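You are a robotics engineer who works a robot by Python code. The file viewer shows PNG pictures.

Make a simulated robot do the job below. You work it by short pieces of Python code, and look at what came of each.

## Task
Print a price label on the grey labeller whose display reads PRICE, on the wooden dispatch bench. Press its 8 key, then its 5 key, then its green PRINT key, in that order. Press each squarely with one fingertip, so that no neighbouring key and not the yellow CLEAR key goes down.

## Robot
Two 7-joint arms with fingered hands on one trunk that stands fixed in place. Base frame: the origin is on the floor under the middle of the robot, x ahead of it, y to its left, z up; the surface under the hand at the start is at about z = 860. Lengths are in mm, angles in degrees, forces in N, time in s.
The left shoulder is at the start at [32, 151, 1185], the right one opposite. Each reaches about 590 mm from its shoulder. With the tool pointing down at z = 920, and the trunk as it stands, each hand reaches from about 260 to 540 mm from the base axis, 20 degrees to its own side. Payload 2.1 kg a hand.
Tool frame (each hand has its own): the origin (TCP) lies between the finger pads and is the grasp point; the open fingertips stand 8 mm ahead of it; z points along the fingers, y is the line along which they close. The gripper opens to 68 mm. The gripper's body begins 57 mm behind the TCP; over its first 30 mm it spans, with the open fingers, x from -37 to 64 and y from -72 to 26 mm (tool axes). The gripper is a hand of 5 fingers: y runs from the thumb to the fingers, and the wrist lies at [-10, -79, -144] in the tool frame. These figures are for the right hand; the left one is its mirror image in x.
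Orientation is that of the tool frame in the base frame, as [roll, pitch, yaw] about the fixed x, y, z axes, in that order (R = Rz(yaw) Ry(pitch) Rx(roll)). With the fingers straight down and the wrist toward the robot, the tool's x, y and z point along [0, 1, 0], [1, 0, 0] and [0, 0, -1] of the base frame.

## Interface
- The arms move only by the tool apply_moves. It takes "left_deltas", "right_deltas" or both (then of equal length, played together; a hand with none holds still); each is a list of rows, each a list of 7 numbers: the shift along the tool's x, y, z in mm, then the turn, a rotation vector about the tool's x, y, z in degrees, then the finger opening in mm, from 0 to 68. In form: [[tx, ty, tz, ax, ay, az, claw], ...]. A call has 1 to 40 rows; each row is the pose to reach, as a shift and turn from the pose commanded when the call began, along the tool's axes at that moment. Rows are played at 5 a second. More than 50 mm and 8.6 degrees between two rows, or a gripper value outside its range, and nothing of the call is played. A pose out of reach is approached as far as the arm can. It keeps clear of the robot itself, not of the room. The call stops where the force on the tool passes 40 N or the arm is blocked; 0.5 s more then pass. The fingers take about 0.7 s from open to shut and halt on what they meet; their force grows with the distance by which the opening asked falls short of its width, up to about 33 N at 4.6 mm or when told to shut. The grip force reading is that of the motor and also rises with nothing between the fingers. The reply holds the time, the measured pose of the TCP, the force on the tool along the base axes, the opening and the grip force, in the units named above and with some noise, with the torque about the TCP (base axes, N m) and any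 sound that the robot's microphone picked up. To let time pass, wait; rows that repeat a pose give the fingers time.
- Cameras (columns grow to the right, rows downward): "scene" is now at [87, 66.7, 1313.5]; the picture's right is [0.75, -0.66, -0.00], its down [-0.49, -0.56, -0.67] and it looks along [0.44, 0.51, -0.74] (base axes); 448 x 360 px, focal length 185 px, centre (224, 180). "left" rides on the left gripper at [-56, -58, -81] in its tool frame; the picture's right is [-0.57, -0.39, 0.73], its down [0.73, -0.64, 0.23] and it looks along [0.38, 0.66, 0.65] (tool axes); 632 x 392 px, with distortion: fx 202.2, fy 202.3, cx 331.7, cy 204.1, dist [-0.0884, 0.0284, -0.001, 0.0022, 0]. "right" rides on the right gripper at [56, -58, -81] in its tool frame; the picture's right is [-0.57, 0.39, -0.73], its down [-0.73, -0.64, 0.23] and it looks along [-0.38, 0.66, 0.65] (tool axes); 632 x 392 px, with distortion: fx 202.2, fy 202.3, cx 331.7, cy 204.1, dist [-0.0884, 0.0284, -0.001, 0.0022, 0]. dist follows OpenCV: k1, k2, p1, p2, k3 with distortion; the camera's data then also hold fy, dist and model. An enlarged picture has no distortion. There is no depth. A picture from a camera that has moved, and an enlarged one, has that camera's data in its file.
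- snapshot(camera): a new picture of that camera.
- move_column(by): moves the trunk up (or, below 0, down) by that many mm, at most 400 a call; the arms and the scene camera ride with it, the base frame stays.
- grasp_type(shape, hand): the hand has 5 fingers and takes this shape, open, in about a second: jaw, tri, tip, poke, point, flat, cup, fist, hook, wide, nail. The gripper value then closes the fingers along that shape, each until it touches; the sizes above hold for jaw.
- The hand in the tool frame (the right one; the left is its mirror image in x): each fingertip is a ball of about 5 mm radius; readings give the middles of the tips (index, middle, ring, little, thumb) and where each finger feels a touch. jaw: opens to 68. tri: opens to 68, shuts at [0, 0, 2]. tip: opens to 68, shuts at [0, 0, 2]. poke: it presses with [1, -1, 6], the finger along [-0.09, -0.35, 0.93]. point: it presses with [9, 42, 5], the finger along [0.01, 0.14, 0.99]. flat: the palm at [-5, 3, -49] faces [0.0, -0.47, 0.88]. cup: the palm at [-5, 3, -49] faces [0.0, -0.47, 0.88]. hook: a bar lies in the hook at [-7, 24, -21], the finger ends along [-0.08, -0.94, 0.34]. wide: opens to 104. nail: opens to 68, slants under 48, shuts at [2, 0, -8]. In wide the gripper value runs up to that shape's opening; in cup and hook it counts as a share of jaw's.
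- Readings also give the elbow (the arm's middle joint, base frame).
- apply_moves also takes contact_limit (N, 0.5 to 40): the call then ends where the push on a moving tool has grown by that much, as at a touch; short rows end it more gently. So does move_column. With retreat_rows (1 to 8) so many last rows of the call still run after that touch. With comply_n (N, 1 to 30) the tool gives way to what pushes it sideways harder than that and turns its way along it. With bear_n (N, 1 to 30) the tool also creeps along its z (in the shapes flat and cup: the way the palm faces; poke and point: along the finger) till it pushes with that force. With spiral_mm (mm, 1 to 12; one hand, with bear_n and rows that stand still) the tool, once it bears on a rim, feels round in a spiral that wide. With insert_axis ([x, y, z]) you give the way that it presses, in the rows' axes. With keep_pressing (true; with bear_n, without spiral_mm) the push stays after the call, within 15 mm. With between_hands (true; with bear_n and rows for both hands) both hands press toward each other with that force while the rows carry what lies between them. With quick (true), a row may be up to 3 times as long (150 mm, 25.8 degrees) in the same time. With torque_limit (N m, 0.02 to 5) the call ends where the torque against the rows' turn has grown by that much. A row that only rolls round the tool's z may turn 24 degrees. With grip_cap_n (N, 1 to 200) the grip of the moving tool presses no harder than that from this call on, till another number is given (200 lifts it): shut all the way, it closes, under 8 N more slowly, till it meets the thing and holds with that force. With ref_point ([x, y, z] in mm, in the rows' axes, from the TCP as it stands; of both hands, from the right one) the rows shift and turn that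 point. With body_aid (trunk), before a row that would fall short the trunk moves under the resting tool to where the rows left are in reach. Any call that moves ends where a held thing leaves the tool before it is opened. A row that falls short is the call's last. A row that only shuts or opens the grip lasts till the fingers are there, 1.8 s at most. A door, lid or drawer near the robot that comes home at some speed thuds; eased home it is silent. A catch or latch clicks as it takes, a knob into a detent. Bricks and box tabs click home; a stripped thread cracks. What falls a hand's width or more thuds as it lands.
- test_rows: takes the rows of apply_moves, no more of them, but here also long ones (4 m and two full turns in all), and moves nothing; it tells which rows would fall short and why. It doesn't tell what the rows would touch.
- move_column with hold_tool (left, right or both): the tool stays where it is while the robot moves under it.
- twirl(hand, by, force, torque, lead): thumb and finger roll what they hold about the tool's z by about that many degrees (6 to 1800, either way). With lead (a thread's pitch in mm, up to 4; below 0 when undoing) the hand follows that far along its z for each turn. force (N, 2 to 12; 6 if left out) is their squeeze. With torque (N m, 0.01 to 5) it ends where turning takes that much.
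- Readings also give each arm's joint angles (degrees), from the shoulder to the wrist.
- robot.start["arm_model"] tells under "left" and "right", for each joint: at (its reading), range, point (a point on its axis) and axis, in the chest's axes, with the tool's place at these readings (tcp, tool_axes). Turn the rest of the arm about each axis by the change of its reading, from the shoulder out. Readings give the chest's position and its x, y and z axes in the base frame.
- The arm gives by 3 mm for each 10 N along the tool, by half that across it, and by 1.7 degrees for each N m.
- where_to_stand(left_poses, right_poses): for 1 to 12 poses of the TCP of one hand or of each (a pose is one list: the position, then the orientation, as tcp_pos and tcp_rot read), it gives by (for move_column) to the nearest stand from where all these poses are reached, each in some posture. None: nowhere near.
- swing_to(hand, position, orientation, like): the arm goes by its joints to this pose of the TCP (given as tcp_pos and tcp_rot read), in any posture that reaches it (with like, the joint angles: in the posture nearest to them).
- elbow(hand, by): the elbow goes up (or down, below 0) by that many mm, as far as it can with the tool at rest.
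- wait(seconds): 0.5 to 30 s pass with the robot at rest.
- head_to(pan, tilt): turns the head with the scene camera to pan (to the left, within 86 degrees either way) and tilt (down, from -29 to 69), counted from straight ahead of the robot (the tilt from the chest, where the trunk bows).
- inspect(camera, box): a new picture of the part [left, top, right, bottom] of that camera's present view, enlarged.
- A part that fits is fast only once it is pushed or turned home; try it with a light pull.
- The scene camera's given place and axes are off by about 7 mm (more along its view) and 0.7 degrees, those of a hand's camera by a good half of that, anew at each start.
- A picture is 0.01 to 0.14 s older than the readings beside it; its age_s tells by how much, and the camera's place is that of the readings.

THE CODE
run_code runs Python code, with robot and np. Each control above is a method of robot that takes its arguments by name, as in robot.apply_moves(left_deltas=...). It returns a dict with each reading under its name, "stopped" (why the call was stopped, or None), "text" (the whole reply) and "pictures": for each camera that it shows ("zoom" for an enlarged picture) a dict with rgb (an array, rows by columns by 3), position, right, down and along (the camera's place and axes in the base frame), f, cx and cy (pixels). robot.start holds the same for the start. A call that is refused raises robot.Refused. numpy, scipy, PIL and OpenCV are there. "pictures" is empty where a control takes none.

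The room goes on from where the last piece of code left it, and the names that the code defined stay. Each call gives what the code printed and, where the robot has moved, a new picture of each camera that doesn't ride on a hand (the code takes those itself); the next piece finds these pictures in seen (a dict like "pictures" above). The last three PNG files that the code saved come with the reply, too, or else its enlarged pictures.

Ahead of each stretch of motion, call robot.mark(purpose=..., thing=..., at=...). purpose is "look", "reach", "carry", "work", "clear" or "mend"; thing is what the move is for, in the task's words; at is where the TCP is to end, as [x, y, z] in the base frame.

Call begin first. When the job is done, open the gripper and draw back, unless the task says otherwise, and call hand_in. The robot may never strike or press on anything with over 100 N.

Request:
begin()

```text
The code runs in /workdir/runs/start0.
clock: 0.0
left_tcp_pos: [219.2, 316.4, 1256.6]
left_tcp_rot: [-179.8, 0.0, 90.0]
left_force: [-0.2, -0.3, 0.2]
left_moment: [-0.03, 0.0, 0.01]
left_width: 67.7
left_gripper_force: 0.1
left_shape: jaw
left_fingertips: [[-3.8, 38.5, 2.3], [6.6, 38.2, 3.2], [17.8, 39.2, -0.8], [27.8, 37.2, -12.0], [0.3, -39.3, 0.7]]
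left_joint angles: [0.5, 94.7, 65.9, 105.0, 100.9, -114.1, 21.0]
left_elbow: [44.2, 365.9, 1226.4]
right_tcp_pos: [401.8, 31.0, 1266.6]
right_tcp_rot: [-179.9, 0.0, 90.0]
right_force: [-0.3, 0.4, -0.3]
right_moment: [0.0, 0.01, 0.03]
right_width: 67.6
right_gripper_force: 0.0
right_shape: jaw
right_fingertips: [[3.8, 37.9, 2.3], [-7.0, 39.0, 3.6], [-17.9, 39.1, -0.3], [-28.5, 37.2, -11.2], [0.0, -39.7, 0.7]]
right_joint angles: [127.3, -1.4, -80.8, 49.4, -98.2, 95.1, -129.7]
right_elbow: [214.1, -116.5, 1311.6]
trunk travel left (down, up): [-425.0, 479.0]
chest position: [15.4, 2.5, 1186.1]
chest axes: [[0.9983, -0.0001, -0.0575], [0.0, 1.0, -0.0023], [0.0575, 0.0023, 0.9983]]
head pan, tilt: [48.8, 47.5]
at 0 s; pictures: scene
```

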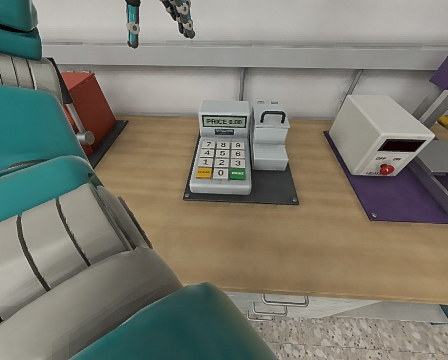

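```python
import json
print({k:v for k,v in robot.start.items() if k not in('pictures','text')})
for k,p in robot.start['pictures'].items():
    print(k,{a:b for a,b in p.items() if a!='rgb'})
r=robot.inspect(camera='scene',box=[170,90,310,210])
print(r['text'])
print({a:b for a,b in r['pictures']['zoom'].items() if a!='rgb'}, r['pictures']['zoom']['rgb'].shape)
```

```text
{'stopped': None, 'clock': 0.0, 'left_tcp_pos': [219.2, 316.4, 1256.6], 'left_tcp_rot': [-179.8, 0.0, 90.0], 'left_force': [-0.2, -0.3, 0.2], 'left_moment': [-0.03, 0.0, 0.01], 'left_width': 67.7, 'left_gripper_force': 0.1, 'left_shape': 'jaw', 'left_fingertips': [[-3.8, 38.5, 2.3], [6.6, 38.2, 3.2], [17.8, 39.2, -0.8], [27.8, 37.2, -12.0], [0.3, -39.3, 0.7]], 'left_joint angles': [0.5, 94.7, 65.9, 105.0, 100.9, -114.1, 21.0], 'left_elbow': [44.2, 365.9, 1226.4], 'right_tcp_pos': [401.8, 31.0, 1266.6], 'right_tcp_rot': [-179.9, 0.0, 90.0], 'right_force': [-0.3, 0.4, -0.3], 'right_moment': [0.0, 0.01, 0.03], 'right_width': 67.6, 'right_gripper_force': 0.0, 'right_shape': 'jaw', 'right_fingertips': [[3.8, 37.9, 2.3], [-7.0, 39.0, 3.6], [-17.9, 39.1, -0.3], [-28.5, 37.2, -11.2], [0.0, -39.7, 0.7]], 'right_joint angles': [127.3, -1.4, -80.8, 49.4, -98.2, 95.1, -129.7], 'right_elbow': [214.1, -116.5, 1311.6], 'trunk travel left (down, up)': [-425.0, 479.0], 'chest position': [15.4, 2.5, 1186.1], 'chest axes': [[0.9983, -0.0001, -0.0575], [0.0, 1.0, -0.0023], [0.0575, 0.0023, 0.9983]], 'head pan, tilt': [48.8, 47.5], 'arm_model': {'left': {'at': [0.55, 94.67, 65.91, 104.95, 100.92, -114.12, 21.04], 'range': [[-66.0, 170.0], [-23.0, 147.0], [-147.0, 147.0], [2.0, 144.0], [-164.0, 164.0], [-115.0, 115.0], [-172.0, 172.0]], 'point': [[16.0, 89.0, 0.3], [16.0, 148.2, 0.4], [15.9, 213.4, 5.9], [25.8, 363.9, 41.9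], [53.1, 366.4, 105.6], [105.6, 321.1, 223.8], [141.3, 321.2, 181.9]], 'axis': [[0.0001, -1.0, -0.0023], [0.9999, 0.0001, 0.0129], [0.0012, -0.9965, -0.0836], [0.9181, 0.0342, -0.3949], [-0.3833, 0.3309, -0.8623], [-0.2732, -0.9325, -0.2364], [-0.6486, -0.0029, 0.7611]], 'slides': [False, False, False, False, False, False, False], 'tcp': [193.3, 311.7, 84.9], 'tool_axes': [[-0.0001, 1.0, 0.0038], [0.9982, -0.0002, 0.06], [0.06, 0.0038, -0.9982]]}, 'right': {'at': [127.31, -1.4, -80.84, 49.45, -98.18, 95.09, -129.66], 'range': [[-66.0, 170.0], [-23.0, 147.0], [-147.0, 147.0], [2.0, 144.0], [-164.0, 164.0], [-115.0, 115.0], [-172.0, 172.0]], 'point': [[16.1, -94.4, -0.1], [16.1, -153.5, -0.3], [68.0, -152.0, 39.6], [186.3, -123.5, 135.6], [231.1, -89.9, 176.5], [289.7, 14.9, 242.6], [325.3, 15.0, 200.7]], 'axis': [[0.0001, -1.0, -0.0023], [0.6088, 0.0019, -0.7933], [0.7931, 0.0232, 0.6086], [-0.5979, -0.161, 0.7852], [0.4274, 0.7648, 0.4822], [-0.5861, 0.6404, -0.4963], [0.6477, 0.0025, -0.7619]], 'slides': [False, False, False, False, False, False, False], 'tcp': [377.2, 25.3, 103.7], 'tool_axes': [[0.0006, 1.0, 0.0037], [0.9983, -0.0008, 0.0588], [0.0588, 0.0037, -0.9983]]}}}
scene {'position': array([  87. ,   66.7, 1313.5]), 'right': array([ 0.7522, -0.659 , -0.001 ]), 'down': array([-0.4882, -0.5562, -0.6725]), 'along': array([ 0.4426,  0.5063, -0.7401]), 'f': 184.6, 'cx': 224.0, 'cy': 180.0, 'age_s': 0.03}
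right {'position': array([ 345.7,   86.8, 1346.7]), 'right': array([ 0.3877, -0.5657,  0.7278]), 'down': array([-0.6413, -0.7326, -0.2279]), 'along': array([ 0.6621, -0.3784, -0.6468]), 'f': 202.2, 'cx': 331.7, 'cy': 204.1, 'fy': 202.3, 'dist': array([-0.0884,  0.0284, -0.001 ,  0.0022,  0.    ]), 'model': 'radial', 'age_s': 0.025}
left {'position': array([ 162.4,  261.2, 1339.2]), 'right': array([-0.3879, -0.5663, -0.7272]), 'down': array([-0.6404,  0.7331, -0.2292]), 'along': array([ 0.6629,  0.3768, -0.6471]), 'f': 202.2, 'cx': 331.7, 'cy': 204.1, 'fy': 202.3, 'dist': array([-0.0884,  0.0284, -0.001 ,  0.0022,  0.    ]), 'model': 'radial', 'age_s': 0.016}
3.00 times; it has an f, cx and cy of its own
{'position': array([  87. ,   66.7, 1313.5]), 'right': array([ 0.7522, -0.659 , -0.001 ]), 'down': array([-0.4882, -0.5562, -0.6725]), 'along': array([ 0.4426,  0.5063, -0.7401]), 'f': 553.8, 'cx': 176.0, 'cy': 270.0, 'age_s': 0.03} (360, 448, 3)
at 0 s; pictures: 002_zoom.png
```

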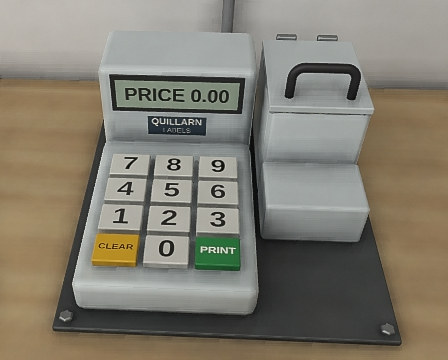

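```python
from PIL import Image
P0={}
for c in ['left','right']:
    r=robot.snapshot(camera=c)
    p=r['pictures'][c]; P0[c]=p
    Image.fromarray(p['rgb']).resize((1264,784),Image.LANCZOS).save(f'{c}0.png')
r=robot.inspect(camera='scene',box=[186,135,261,195])
Z0=r['pictures']['zoom']
print({a:b for a,b in Z0.items() if a!='rgb'})
Image.fromarray(Z0['rgb']).resize((448*2,720),Image.LANCZOS).save('z0.png')
```

```text
{'position': array([  87. ,   66.7, 1313.5]), 'right': array([ 0.7522, -0.659 , -0.001 ]), 'down': array([-0.4882, -0.5562, -0.6725]), 'along': array([ 0.4426,  0.5063, -0.7401]), 'f': 1102.7, 'cx': 227.0, 'cy': 269.6, 'age_s': 0.03}
at 0 s; pictures: left0.png, right0.png, z0.png
```

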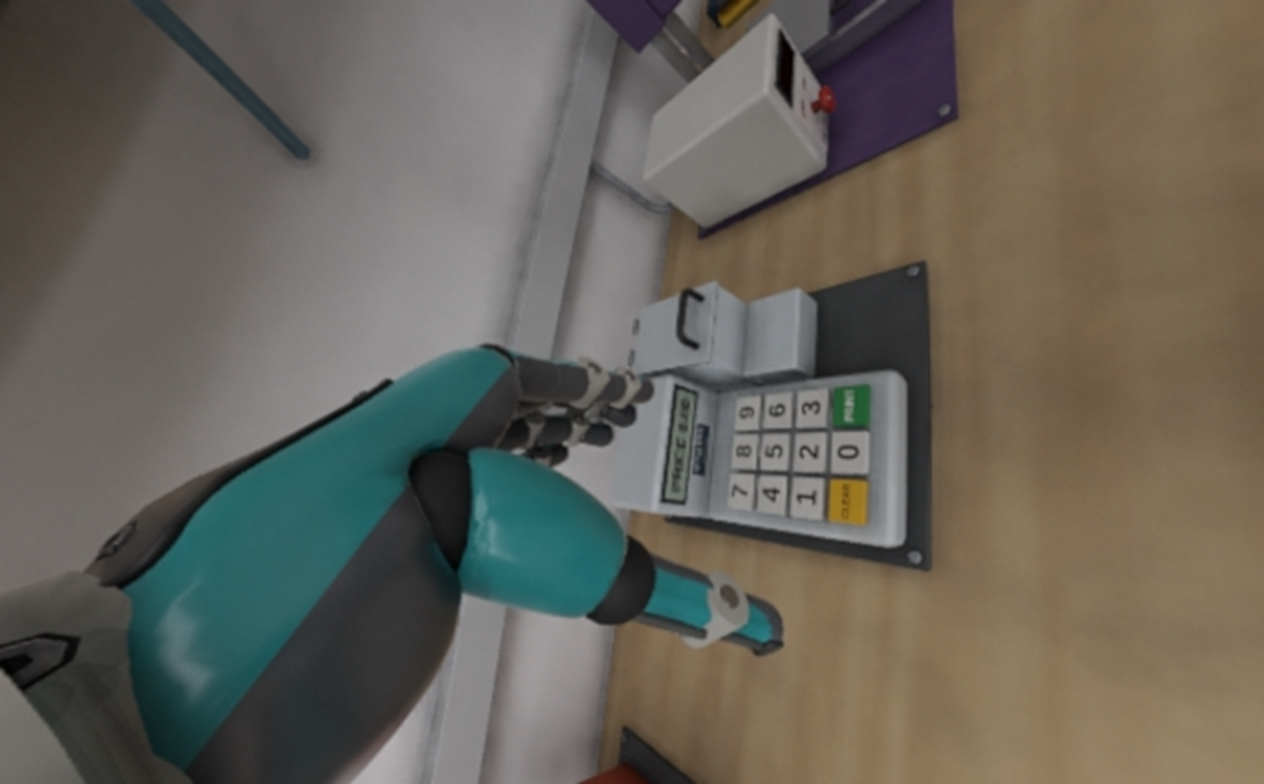

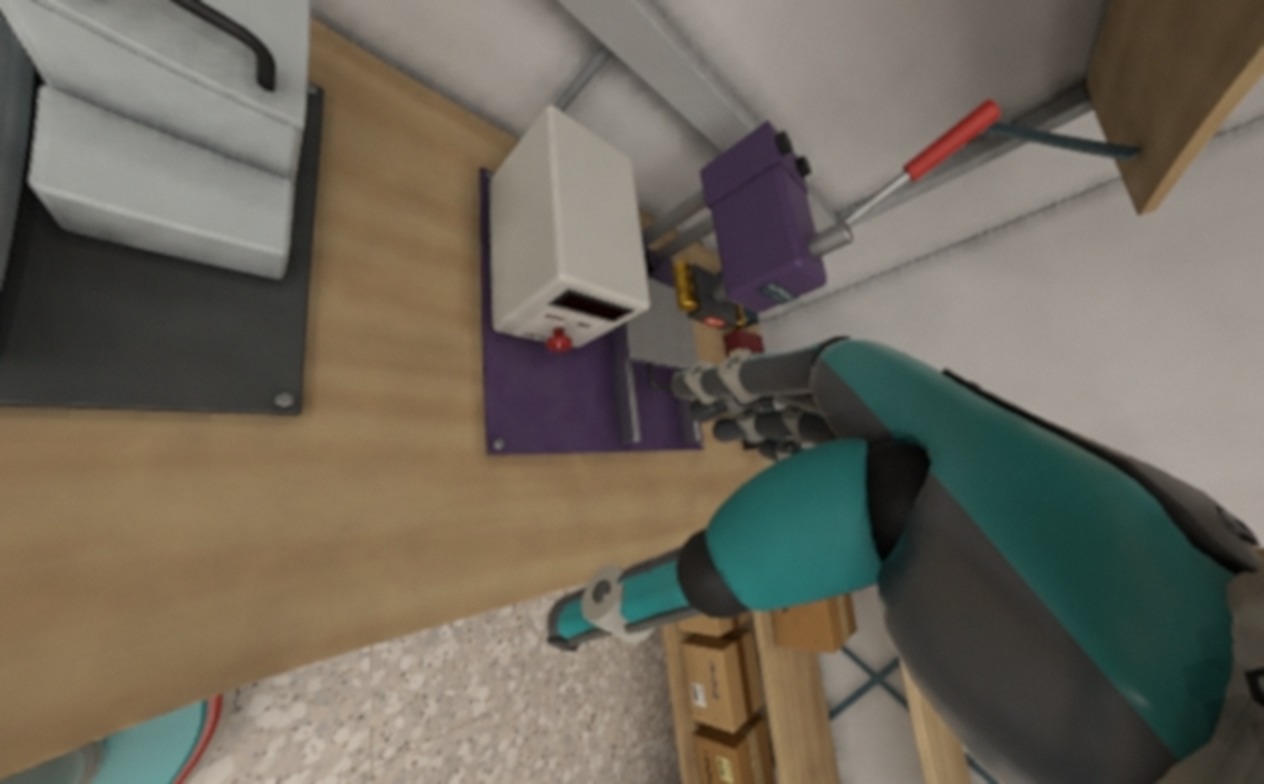

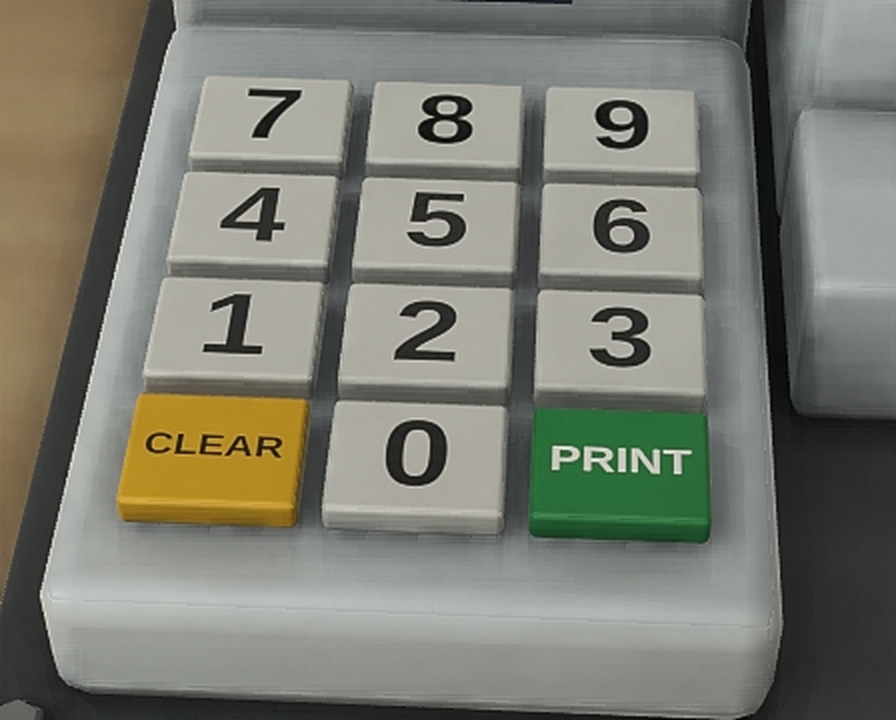

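```python
r=robot.inspect(camera='left',box=[345,180,470,280])
ZL=r['pictures']['zoom']
print(r['text'])
print({a:b for a,b in ZL.items() if a!='rgb'},ZL['rgb'].shape)
h,w=ZL['rgb'].shape[:2]
Image.fromarray(ZL['rgb']).resize((w*2,h*2),Image.LANCZOS).save('zl.png')
```

```text
3.73 times; it has an f, cx and cy of its own
{'position': array([ 162.4,  261.2, 1339.2]), 'right': array([-0.3879, -0.5663, -0.7272]), 'down': array([-0.6404,  0.7331, -0.2292]), 'along': array([ 0.6629,  0.3768, -0.6471]), 'f': 754.8, 'cx': 21.5, 'cy': 92.7, 'age_s': 0.016} (389, 632, 3)
at 0 s; pictures: zl.png
```

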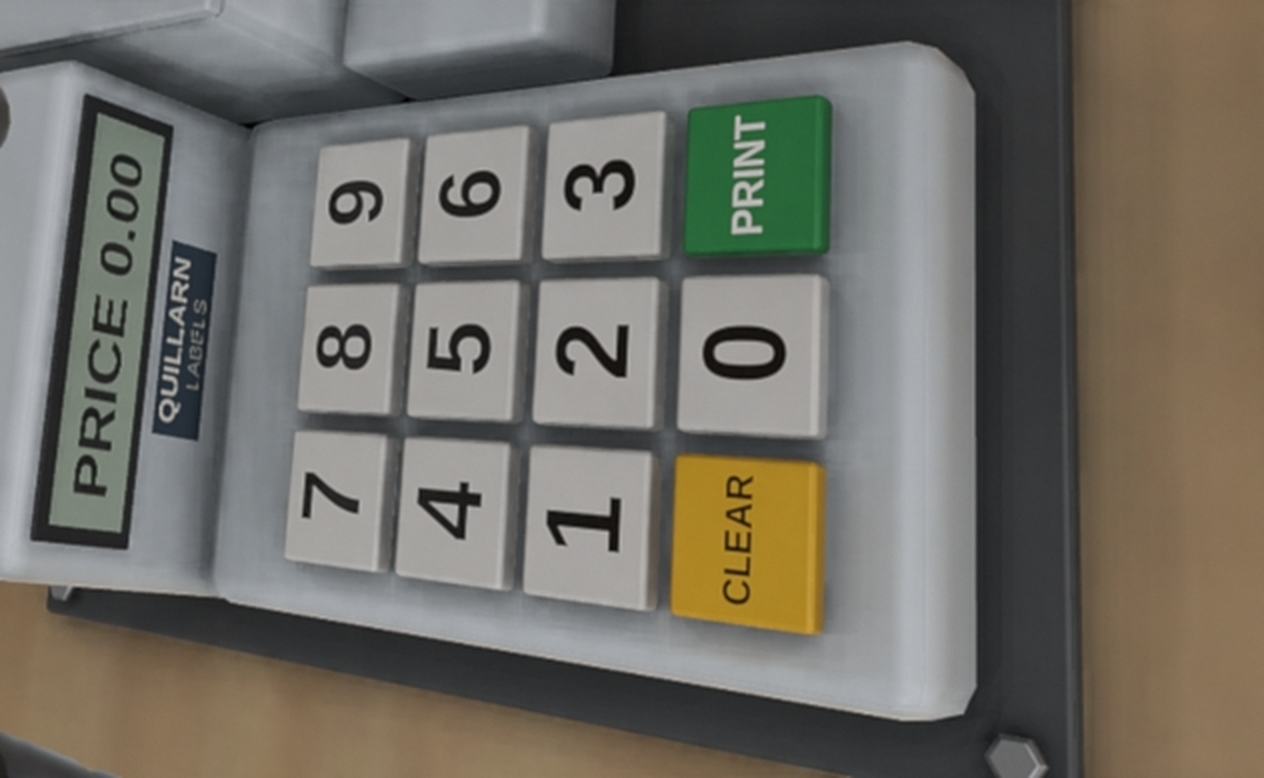

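```python
def ray(p,u,v):
    d=p['along']+p['right']*(u-p['cx'])/p['f']+p['down']*(v-p['cy'])/p['f']
    return np.array(p['position'],float), d/np.linalg.norm(d)
def tri(rs):
    A=np.zeros((3,3));b=np.zeros(3)
    for o,d in rs:
        M=np.eye(3)-np.outer(d,d);A+=M;b+=M@o
    x=np.linalg.solve(A,b)
    return x,[np.linalg.norm(np.cross(x-o,d)) for o,d in rs]
S={'7':[(205,77),(351,80),(341,163),(189,158)],'8':[(374,83),(522,86),(519,168),(367,164)],'9':[(547,88),(696,91),(699,173),(544,169)],
'4':[(185,173),(337,177),(326,267),(168,262)],'5':[(361,178),(518,182),(514,272),(353,268)],'6':[(543,184),(700,187),(703,279),(540,274)],
'1':[(163,279),(323,283),(311,380),(144,374)],'2':[(351,285),(513,289),(509,387),(338,381)],'3':[(539,291),(702,295),(705,394),(535,388)],
'C':[(137,395),(308,400),(295,510),(117,503)],'0':[(335,402),(506,406),(502,518),(323,511)],'P':[(533,409),(707,413),(710,526),(529,519)]}
L={'7':[(285,558),(295,432),(387,434),(377,569)],'8':[(298,410),(307,286),(399,283),(390,414)],'9':[(310,266),(319,146),(410,138),(402,264)],
'4':[(396,574),(404,438),(510,442),(503,588)],'5':[(407,416),(415,282),(520,280),(512,421)],'6':[(418,262),(426,135),(529,125),(523,260)],
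'1':[(524,592),(531,447),(651,451),(646,609)],'2':[(533,423),(540,280),(659,278),(653,429)],'3':[(542,259),(549,123),(666,111),(661,256)],
'C':[(671,614),(677,455),(812,460),(810,633)],'0':[(678,430),(683,277),(819,274),(815,437)],'P':[(684,253),(689,108),(820,95),(818,251)]}
np.set_printoptions(precision=2,suppress=True)
K={};allp=[]
for k in S:
    pts=[];es=[]
    for a,b in zip(S[k],L[k]):
        x,e=tri([ray(Z0,a[0]/2-.25,a[1]/2-.25),ray(ZL,b[0]/2-.25,b[1]/2-.25)])
        pts.append(x);es.append(e[0])
    pts=np.array(pts);K[k]=pts.mean(0);allp+=list(pts)
    print(k,K[k],np.round(np.mean(es),1),'w',np.linalg.norm(pts[1]-pts[0]).round(1),'h',np.linalg.norm(pts[3]-pts[0]).round(1))
allp=np.array(allp);u,s,vt=np.linalg.svd(allp-allp.mean(0));print(s,vt)
print(K['9']-K['7'],K['P']-K['C'],K['8']-K['0'])
```

```text
7 [365.13 452.22 960.02] 4.1 w 38.7 h 32.0
8 [397.08 419.83 960.69] 3.8 w 39.2 h 32.0
9 [429.26 387.53 961.34] 3.4 w 39.3 h 33.1
4 [337.86 424.73 957.94] 4.0 w 39.0 h 33.0
5 [369.95 392.14 959.07] 3.7 w 39.9 h 32.2
6 [402.34 359.72 959.56] 3.3 w 39.4 h 33.2
1 [310.17 396.7  956.47] 3.8 w 39.1 h 33.3
2 [342.64 364.22 957.11] 3.4 w 39.7 h 33.7
3 [374.66 331.65 958.16] 3.2 w 39.3 h 33.7
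C [282.77 369.02 953.77] 3.8 w 39.9 h 32.1
0 [315.06 336.09 954.97] 3.4 w 39.7 h 32.4
P [347.77 303.69 955.47] 3.3 w 39.7 h 32.1
[323.58 292.97   4.2 ] [[-0.66 -0.75 -0.05]
 [-0.75  0.66 -0.02]
 [-0.05 -0.02  1.  ]]
[ 64.13 -64.68   1.33] [ 64.99 -65.33   1.7 ] [82.02 83.74  5.72]
at 0 s; pictures: none, as the robot has not moved
```

```python
import cv2
def rayd(p,u,v):
    if 'dist' in p:
        Km=np.array([[p['f'],0,p['cx']],[0,p['fy'],p['cy']],[0,0,1]])
        x,y=cv2.undistortPointsIter(np.array([[[u,v]]],float),Km,np.array(p['dist'],float),None,None,(3,100,1e-9))[0,0]
        d=p['along']+p['right']*x+p['down']*y
        return np.array(p['position'],float), d/np.linalg.norm(d)
    return ray(p,u,v)
Z1=dict(Z0);Z1.update(f=553.8,cx=176.,cy=270.)
for a,b in [((66,316),(914,557)),((388,329),(912,271))]:
    print(tri([ray(Z1,*a),rayd(P0['left'],b[0]/2-.25,b[1]/2-.25)]))
# right bolt also in right cam
print(tri([ray(Z1,388,329),rayd(P0['right'],284/2,400/2)]))
print(tri([rayd(P0['left'],912/2,271/2),rayd(P0['right'],284/2,400/2)]))
print(tri([ray(Z1,388,329),rayd(P0['left'],912/2,271/2),rayd(P0['right'],284/2,400/2)]))
from scipy.optimize import least_squares
from scipy.spatial.transform import Rotation as Rot
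grid={'7':(-1,0),'8':(0,0),'9':(1,0),'4':(-1,1),'5':(0,1),'6':(1,1),'1':(-1,2),'2':(0,2),'3':(1,2),'C':(-1,3),'0':(0,3),'P':(1,3)}
def proj(p,X):
    d=X-p['position'];z=d@p['along']
    return np.array([p['cx']+p['f']*(d@p['right'])/z,p['cy']+p['f']*(d@p['down'])/z])
def model(q,px=45.8):
    R=Rot.from_euler('xyz',q[3:6],degrees=True).as_matrix();py,w,h=q[6:9]
    out={}
    for k,(i,j) in grid.items():
        out[k]=[q[:3]+R@np.array([i*px+a*w/2,-j*py+b*h/2,0]) for a,b in[(-1,1),(1,1),(1,-1),(-1,-1)]]
    return out,R
for nm,p,D in[('scene',Z0,S),('left',ZL,L)]:
    def res(q):
        m,_=model(q)
        return np.concatenate([proj(p,X)-(np.array(o)/2-.25) for k in D for X,o in zip(m[k],D[k])])
    s=least_squares(res,[397,420,960,0,0,-45,39,39,32])
    print(nm,s.x,np.std(s.fun),model(s.x)[1][:,2])
```

```text
(array([219.9 , 368.06, 906.23]), [np.float64(3.7578845888772325), np.float64(3.7578845888772667)])
(array([426.2 , 162.44, 911.8 ]), [np.float64(2.9284538673116662), np.float64(2.9284538673117586)])
(array([439.42, 161.26, 892.03]), [np.float64(6.450214739356065), np.float64(6.450214739355978)])
(array([441.12, 155.7 , 890.5 ]), [np.float64(0.8922636757640937), np.float64(0.892263675764109)])
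(array([437.29, 159.56, 896.95]), [np.float64(7.394377792894529), np.float64(1.7358389121287157), np.float64(5.7806150171946)])
scene [393.69 420.82 959.72   0.72  -0.13 -44.18  40.26  39.45  34.11] 0.4512638370547332 [-0.01 -0.01  1.  ]
left [402.63 420.   958.69   1.49  -0.19 -44.75  39.87  39.67  33.54] 0.5302003652340699 [-0.02 -0.02  1.  ]
at 0 s; pictures: none, as the robot has not moved
```

```python
def zoom(cam,box,name,s=2):
    p=robot.inspect(camera=cam,box=box)['pictures']['zoom']
    h,w=p['rgb'].shape[:2]
    Image.fromarray(p['rgb']).resize((w*s,h*s),Image.LANCZOS).save(name)
    return p
ZS2=zoom('scene',[190,92,330,212],'a.png')
ZL2=zoom('left',[300,120,480,290],'b.png')
ZR2=zoom('right',[0,0,200,220],'c.png')
```

```text
at 0 s; pictures: a.png, b.png, c.png
```

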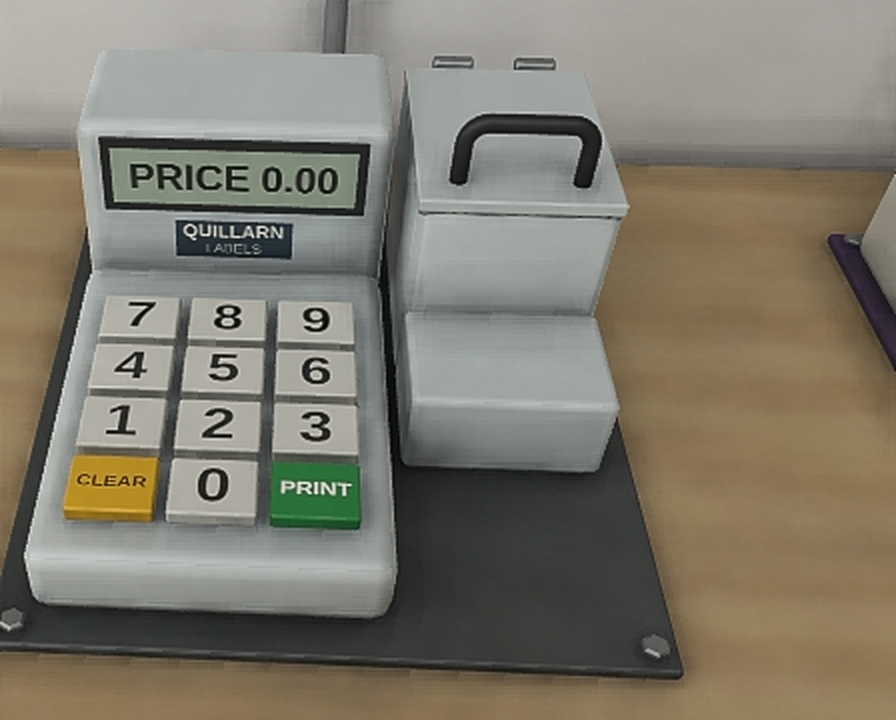

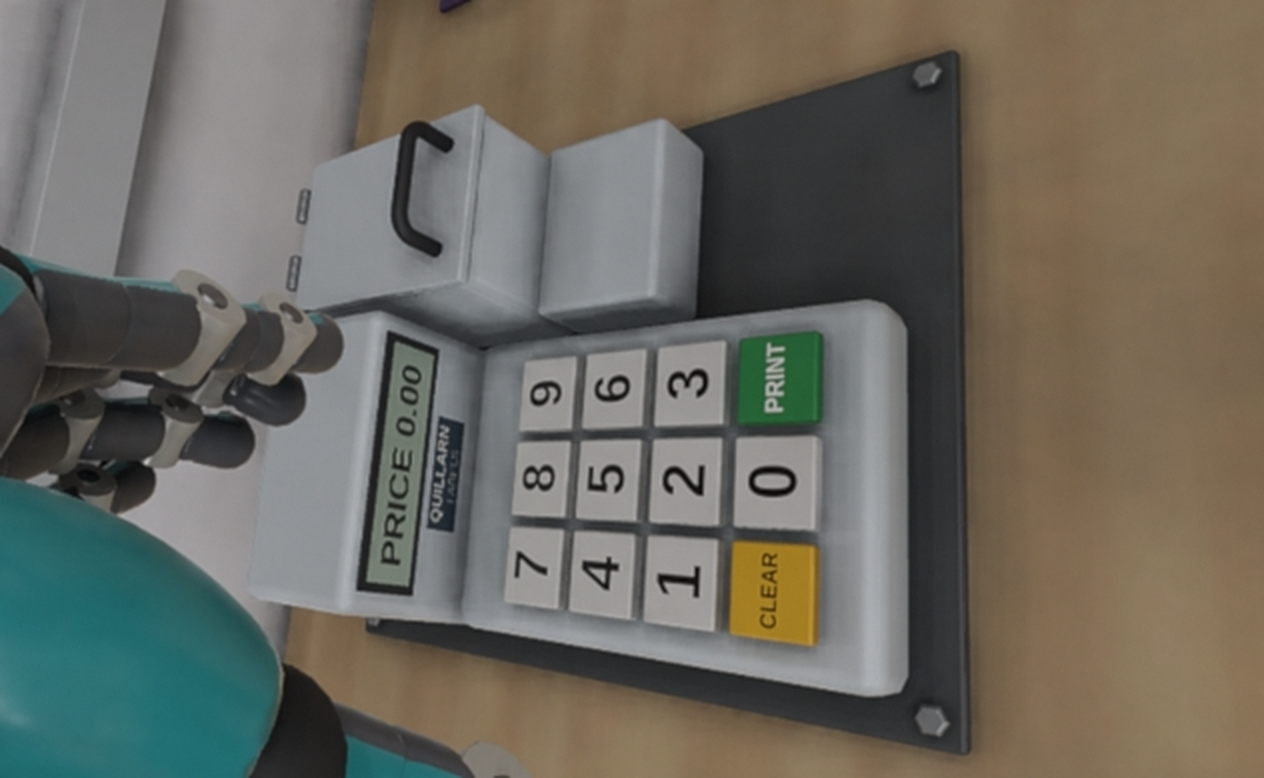

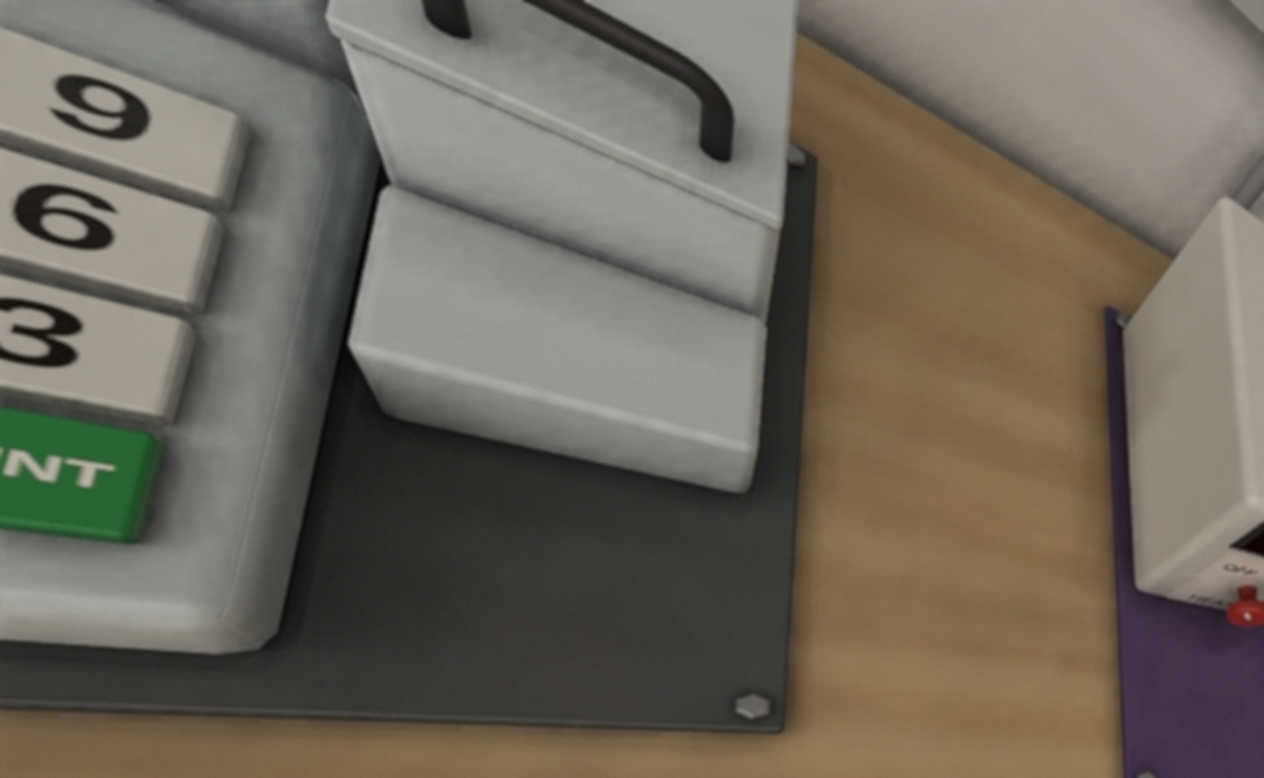

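```python
def h2(a): return np.array(a,float)/2-.25
free={
'boltR':[('scene',ZS2,(656,646)),('left',ZL2,(927,74)),('right',ZR2,(752,705))],
'boltL':[('scene',ZS2,(12,618)),('left',ZL2,(932,720))],
'lidFR':[('scene',ZS2,(628,205)),('left',ZL2,(478,105)),('right',ZR2,(781,217))],
'lidFL':[('scene',ZS2,(418,201)),('left',ZL2,(461,279)),('right',ZR2,(329,20))],
'plateFR':[('scene',ZS2,(682,673)),('left',ZL2,(955,51)),('right',ZR2,(783,727))],
'purpleBL':[('scene',ZS2,(829,236)),('left',ZL2,(441,11)),('right',ZR2,(1107,309))],
'dispTL':[('scene',ZS2,(99,136)),('left',ZL2,(357,590))],
'dispTR':[('scene',ZS2,(370,143)),('left',ZL2,(387,331))],
'dispBL':[('scene',ZS2,(105,208)),('left',ZL2,(412,595))],
'dispBR':[('scene',ZS2,(363,216)),('left',ZL2,(439,349))],
'towerFL':[('scene',ZS2,(82,124)),('left',ZL2,(343,610))],
'towerFR':[('scene',ZS2,(390,131)),('left',ZL2,(380,313))],
}
obs_keys=[('scene',Z0,k,i,S[k][i]) for k in S for i in range(4)]+[('left',ZL,k,i,L[k][i]) for k in L for i in range(4)]
obs_keys+=[('right',ZR2,'9',1,(240,115)),('right',ZR2,'9',2,(218,199)),('right',ZR2,'6',1,(216,215)),('right',ZR2,'6',2,(192,305)),('right',ZR2,'3',1,(189,322)),('right',ZR2,'3',2,(163,415)),('right',ZR2,'P',1,(156,435)),('right',ZR2,'P',2,(130,535))]
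cams=['scene','left','right']
def adj(p,e):
    R0=np.array([p['right'],p['down'],p['along']]).T
    R1=R0@Rot.from_rotvec(np.radians(e[3:])).as_matrix()
    q=dict(p);q['position']=p['position']+R0@e[:3];q['right'],q['down'],q['along']=R1.T
    return q
names=list(free)
def bundle(obs_keys,extra=None):
    x0=np.concatenate([[397,420,955,0,0,-45,39,39,32,45.8],np.zeros(18)]+[tri([ray(p,*h2(o)) for c,p,o in free[n]])[0] for n in names])
    def res(x):
        E={c:x[10+6*i:16+6*i] for i,c in enumerate(cams)}
        m,R=model(x[:9],x[9]);r=[]
        cache={}
        def A(c,p):
            if id(p) not in cache: cache[id(p)]=adj(p,E[c])
            return cache[id(p)]
        for c,p,k,i,o in obs_keys: r+=list((proj(A(c,p),m[k][i])-h2(o))/1.2)
        for j,n in enumerate(names):
            for c,p,o in free[n]: r+=list((proj(A(c,p),x[28+3*j:31+3*j])-h2(o))/1.0)
        r+=list(E['scene']/[3.5,3.5,6,.45,.45,.45])+list(E['left']/[2,2,3.5,.27,.27,.27])+list(E['right']/[2,2,3.5,.27,.27,.27])
        r+=[x[3]/1.0,x[4]/.1]
        if extra: r+=extra(x,E,A)
        return np.array(r)
    s=least_squares(res,x0)
    cov=np.linalg.inv(s.jac.T@s.jac)
    print('rms',np.std(s.fun),'pad',s.x[:10],'sd',np.sqrt(np.diag(cov))[:3]);print(s.x[10:28].reshape(3,6))
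    for j,n in enumerate(names): print(n,s.x[28+3*j:31+3*j])
    m,R=model(s.x[:9],s.x[9])
    return {k:np.mean(m[k],0) for k in m},s
KK,sol=bundle(obs_keys)
print({k:KK[k] for k in '85P'})
```

```text
rms 0.4371153737758686 pad [414.61 430.88 937.33   0.85  -0.03 -44.7   42.21  41.7   35.59  48.3 ] sd [3.73 4.16 6.45]
[[ 4.89  2.14 -1.15 -0.29  0.34  0.44]
 [-0.65  0.59  0.55 -0.21  0.02  0.04]
 [-0.56  0.01 -2.65  0.03 -0.04  0.05]]
boltR [439.52 157.98 891.07]
boltL [223.72 370.63 893.7 ]
lidFR [ 570.32  299.47 1004.12]
lidFL [ 494.38  372.46 1004.2 ]
plateFR [441.19 142.46 884.32]
purpleBL [819.48 275.62 888.02]
dispTL [ 404.22  522.85 1012.05]
dispTR [ 510.01  423.3  1009.78]
dispBL [404.95 523.92 967.88]
dispBR [509.7  422.56 966.01]
towerFL [ 401.55  535.33 1014.51]
towerFR [ 518.27  417.72 1015.62]
{'8': array([414.61, 430.88, 937.33]), '5': array([384.93, 400.89, 936.7 ]), 'P': array([359.89, 306.92, 935.47])}
at 0 s; pictures: none, as the robot has not moved
```

```python
st=dict(robot.start)
def pose(r,h='left'):
    return np.array(r[h+'_tcp_pos'],float),Rot.from_euler('xyz',r[h+'_tcp_rot'],degrees=True)
def Rgoal(yaw,tilt,side=0):
    return Rot.from_euler('xyz',[180,0,90+yaw],degrees=True)*Rot.from_rotvec([-tilt,0,0],degrees=True)*Rot.from_rotvec([0,side,0],degrees=True)
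def row(p0,R0,p,R,claw):
    return list(map(float,list(R0.inv().apply(p-p0))+list((R0.inv()*R).as_rotvec(degrees=True))+[claw]))
tip=np.array([-1,-1,6.])
p0,R0=pose(st)
for yaw,tilt in[(45,0),(45,10),(45,20),(30,15)]:
    R=Rgoal(yaw,tilt)
    T=[KK['8']+[0,0,100],KK['8']+[0,0,-25],KK['5']+[0,0,-25],KK['P']+[0,0,-25]]
    rows=[row(p0,R0,t-R.apply(tip),R,67) for t in T]
    print(yaw,tilt,robot.test_rows(left_deltas=rows)['text'])
    print(robot.where_to_stand(left_poses=[list(map(float,list(t-R.apply(tip))+list(R.as_euler('xyz',degrees=True)))) for t in T])['text'])
```

```text
45 0 every row is in reach
left fingertips at the last pose, as now bent (base frame): [[388.0, 332.0, 917.0], [381.0, 341.0, 916.0], [374.0, 348.0, 918.0], [365.0, 354.0, 930.0], [331.0, 280.0, 917.0]]
by: -100.0
45 10 every row is in reach
left fingertips at the last pose, as now bent (base frame): [[387.0, 331.0, 923.0], [380.0, 340.0, 922.0], [372.0, 347.0, 925.0], [362.0, 351.0, 937.0], [331.0, 280.0, 911.0]]
by: -100.0
45 20 every row is in reach
left fingertips at the last pose, as now bent (base frame): [[386.0, 329.0, 930.0], [379.0, 338.0, 929.0], [370.0, 345.0, 932.0], [359.0, 348.0, 942.0], [332.0, 281.0, 904.0]]
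by: -100.0
30 15 every row is in reach
left fingertips at the last pose, as now bent (base frame): [[392.0, 322.0, 926.0], [387.0, 333.0, 926.0], [381.0, 342.0, 929.0], [372.0, 348.0, 940.0], [325.0, 289.0, 907.0]]
by: -100.0
at 0 s; pictures: scene
```

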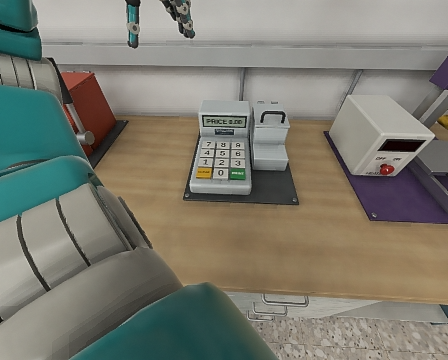

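```python
robot.mark(purpose='reach',thing='8 key of the labeller',at=[414,431,943])
r=robot.grasp_type(shape='poke',hand='left')
print(r['text'])
p=robot.snapshot(camera='left')['pictures']['left']
Image.fromarray(p['rgb']).resize((1264,784),Image.LANCZOS).save('l1.png')
```

```text
clock: 1.6
left_tcp_pos: [219.3, 316.4, 1256.9]
left_tcp_rot: [-179.8, 0.1, 90.0]
left_force: [-0.3, -0.7, 0.8]
left_moment: [0.03, -0.03, 0.03]
left_width: 0.0
left_gripper_force: 0.0
left_shape: poke
left_fingertips: [[-0.3, 11.2, 5.7], [5.4, -2.1, -29.1], [16.5, -5.3, -32.2], [25.3, -4.8, -36.2], [-19.7, 27.9, -20.3]]
left_joint angles: [0.5, 94.8, 65.9, 104.8, 101.0, -114.1, 21.0]
left_elbow: [44.2, 365.9, 1226.4]
right_tcp_pos: [402.0, 30.5, 1266.5]
right_tcp_rot: [-179.8, 0.1, 90.0]
right_force: [-0.2, -0.2, -0.4]
right_moment: [0.0, 0.02, 0.01]
right_width: 67.6
right_gripper_force: 0.0
right_shape: jaw
right_fingertips: [[3.8, 37.9, 2.3], [-7.0, 39.0, 3.6], [-17.9, 39.1, -0.3], [-28.5, 37.2, -11.2], [0.0, -39.7, 0.7]]
right_joint angles: [127.3, -1.4, -80.9, 49.4, -98.2, 95.1, -129.8]
right_elbow: [209.2, -121.8, 1309.2]
trunk travel left (down, up): [-425.0, 479.0]
chest position: [15.3, 2.5, 1186.1]
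chest axes: [[0.9983, -0.0001, -0.0575], [0.0, 1.0, -0.0023], [0.0575, 0.0023, 0.9983]]
head pan, tilt: [48.8, 47.5]
at 2 s; pictures: scene, l1.png
```

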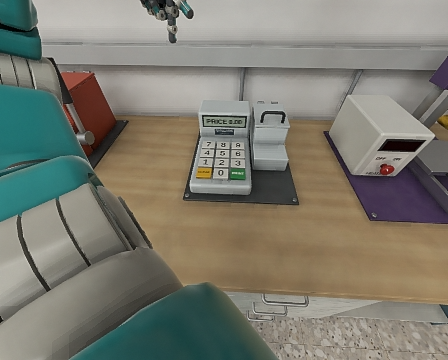

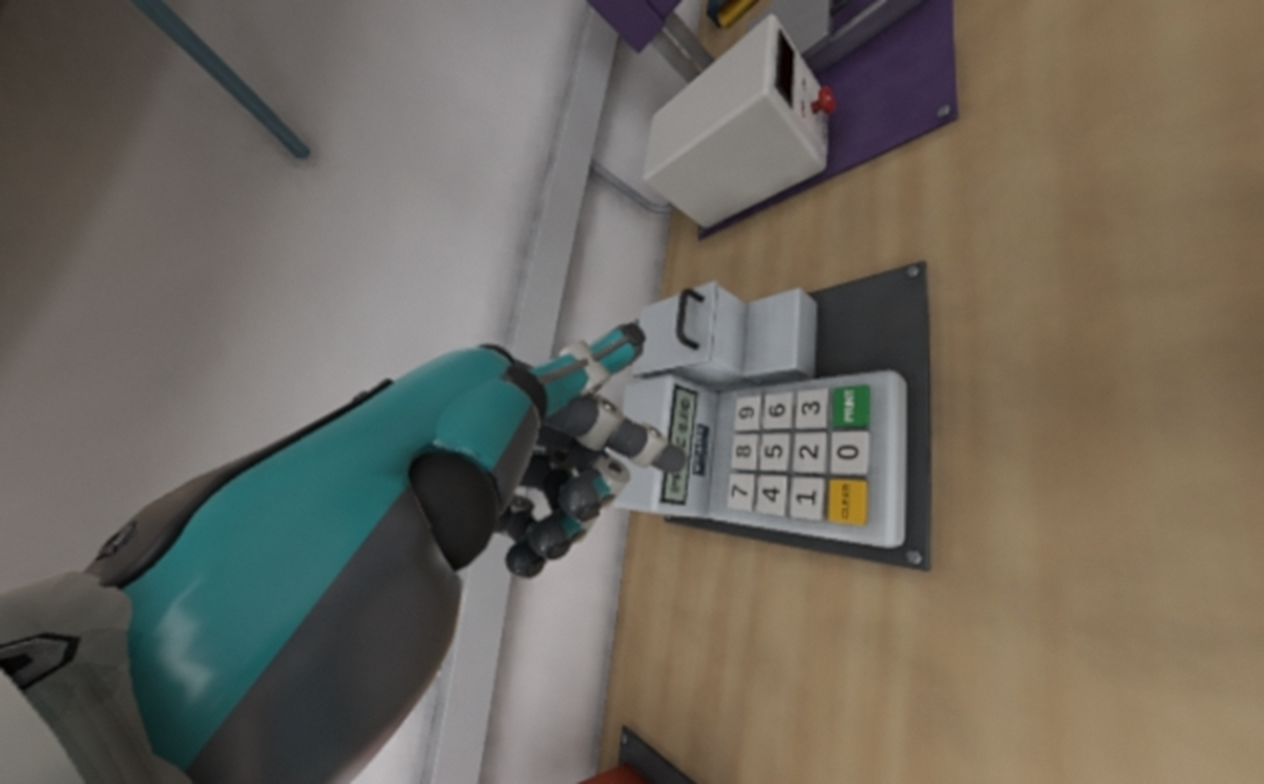

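```python
st=r
r2=robot.snapshot(camera='left');print(r2['text'], [k for k in r2])
for c in (0,68):
    try: print(robot.test_rows(left_deltas=[[0,0,0,0,0,0,c]])['text'])
    except robot.Refused as e: print(c,e)
p=r2['pictures']['left']
def projd(p,X):
    d=np.array(X)-p['position'];c=np.array([d@p['right'],d@p['down'],d@p['along']])
    Km=np.array([[p['f'],0,p['cx']],[0,p.get('fy',p['f']),p['cy']],[0,0,1]])
    return cv2.projectPoints(c[None],np.zeros(3),np.zeros(3),Km,np.array(p.get('dist',np.zeros(5)),float))[0][0,0]
p0,R0=pose(st)
for t in st['left_fingertips']+[[-1,-1,6]]: print(t,projd(p,p0+R0.apply(t))*2)
ZF=zoom('left',[250,140,400,300],'f.png')
for t in st['left_fingertips']+[[-1,-1,6]]: print(t,projd(ZF,p0+R0.apply(t))*2)
```

```text
taken ['stopped', 'text', 'taken', 'pictures']
every row is in reach
left fingertips at the last pose, as now bent (base frame): [[229.0, 316.0, 1253.0], [215.0, 322.0, 1287.0], [212.0, 333.0, 1290.0], [211.0, 341.0, 1295.0], [245.0, 296.0, 1278.0]]
every row is in reach
left fingertips at the last pose, as now bent (base frame): [[229.0, 316.0, 1253.0], [215.0, 322.0, 1287.0], [212.0, 333.0, 1290.0], [211.0, 341.0, 1295.0], [245.0, 296.0, 1278.0]]
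[-0.3, 11.2, 5.7] [685.95 463.9 ]
[5.4, -2.1, -29.1] [592.58 500.7 ]
[16.5, -5.3, -32.2] [562.32 540.03]
[25.3, -4.8, -36.2] [530.6  559.28]
[-19.7, 27.9, -20.3] [635.7  357.01]
[-1, -1, 6] [706.18 493.52]
[-0.3, 11.2, 5.7] [719.86 441.04]
[5.4, -2.1, -29.1] [497.89 529.5 ]
[16.5, -5.3, -32.2] [423.75 625.65]
[25.3, -4.8, -36.2] [345.22 674.45]
[-19.7, 27.9, -20.3] [601.07 188.46]
[-1, -1, 6] [767.92 511.64]
at 2 s; pictures: scene, f.png
```

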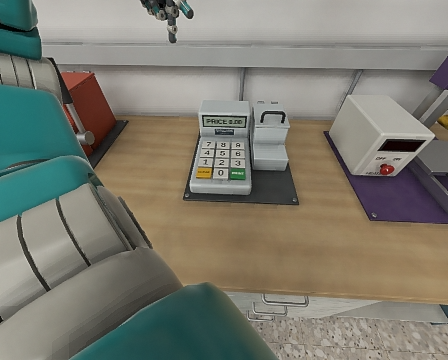

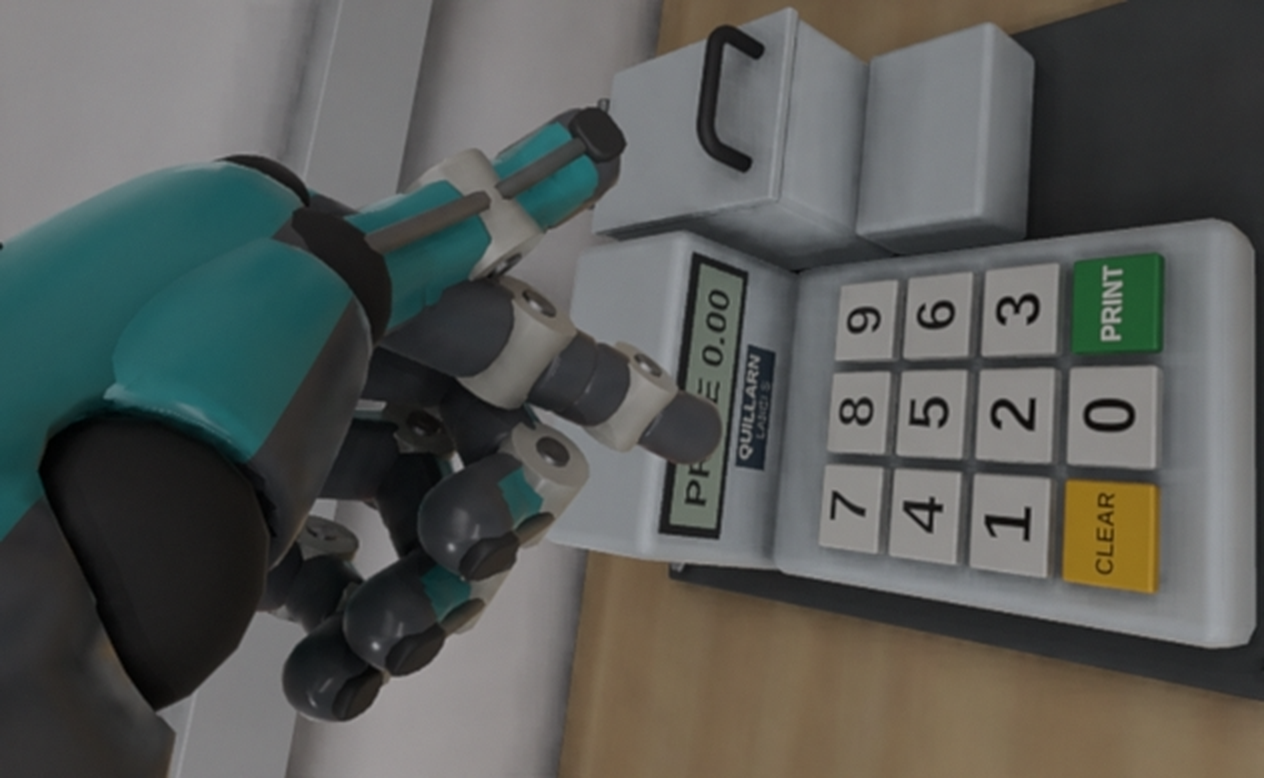

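```python
RG=Rgoal(45.3,15)
p0,R0=pose(st)
tip=np.array([-0.5,5,6.])
goal=KK['8']+[0,0,60]-RG.apply(tip)
ctrl=goal+np.array([-25,-25,110])
n=13;rows=[];dR=(R0.inv()*RG).as_rotvec()
for i in range(1,n+1):
    t=i/n;s=0.45*t+0.55*(3*t*t-2*t**3)
    p=(1-s)**2*p0+2*s*(1-s)*ctrl+s*s*goal
    rows.append(row(p0,R0,p,R0*Rot.from_rotvec(dR*s),0))
a=np.array(rows);print(np.linalg.norm(np.diff(np.vstack([np.zeros(7),a])[:,:3],axis=0),axis=1),goal)
t=robot.test_rows(left_deltas=rows)['text'];print(t)
if t.startswith('every row'):
    robot.mark(purpose='reach',thing='8 key of the labeller',at=[float(v) for v in goal])
    st=robot.apply_moves(left_deltas=rows);print(st['text'])
    cmd=(goal.copy(),RG)
    PL3=robot.snapshot(camera='left')['pictures']['left']
    Image.fromarray(PL3['rgb']).resize((1264,784),Image.LANCZOS).save('l3.png')
    ZS3=zoom('scene',[170,90,290,200],'s3.png')
```

```text
[20.44 27.25 31.96 34.67 35.55 34.9  33.   30.19 26.76 22.94 18.9  14.7
 10.29] [ 409.77  426.7  1001.83]
every row is in reach
left fingertips at the last pose, as now bent (base frame): [[417.0, 436.0, 1002.0], [397.0, 424.0, 1031.0], [387.0, 429.0, 1033.0], [379.0, 433.0, 1038.0], [438.0, 428.0, 1031.0]]
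clock: 5.5
left_tcp_pos: [409.4, 426.0, 1003.0]
left_tcp_rot: [164.9, 0.3, 135.3]
left_force: [0.2, 0.0, 0.6]
left_moment: [0.01, 0.0, -0.01]
left_width: 0.0
left_gripper_force: 0.0
left_shape: poke
left_fingertips: [[-3.1, -7.0, -1.1], [6.0, -2.9, -31.8], [16.0, -5.7, -36.5], [23.6, -6.3, -40.7], [-9.2, 1.7, -22.7]]
left_joint angles: [-55.3, 117.0, 26.7, 81.2, 45.4, -41.0, 95.9]
left_elbow: [137.4, 338.5, 1218.8]
right_tcp_pos: [401.9, 31.4, 1266.9]
right_tcp_rot: [-179.8, 0.1, 90.0]
right_force: [-0.1, -0.6, -0.9]
right_moment: [-0.04, 0.02, 0.05]
right_width: 67.6
right_gripper_force: 0.0
right_shape: jaw
right_fingertips: [[3.8, 37.9, 2.3], [-7.0, 39.0, 3.6], [-17.9, 39.1, -0.3], [-28.5, 37.2, -11.2], [0.0, -39.7, 0.7]]
right_joint angles: [128.1, -2.2, -80.6, 47.8, -98.0, 95.5, -130.6]
right_elbow: [205.8, -117.2, 1308.1]
left joints allow a turn about the tool's z of: [30.0, -50.0]
trunk travel left (down, up): [-425.0, 479.0]
chest position: [16.4, 2.3, 1181.6]
chest axes: [[0.9982, -0.0002, -0.0597], [0.0, 1.0, -0.0023], [0.0597, 0.0023, 0.9982]]
head pan, tilt: [48.8, 47.5]
at 5 s; pictures: scene, l3.png, s3.png
```

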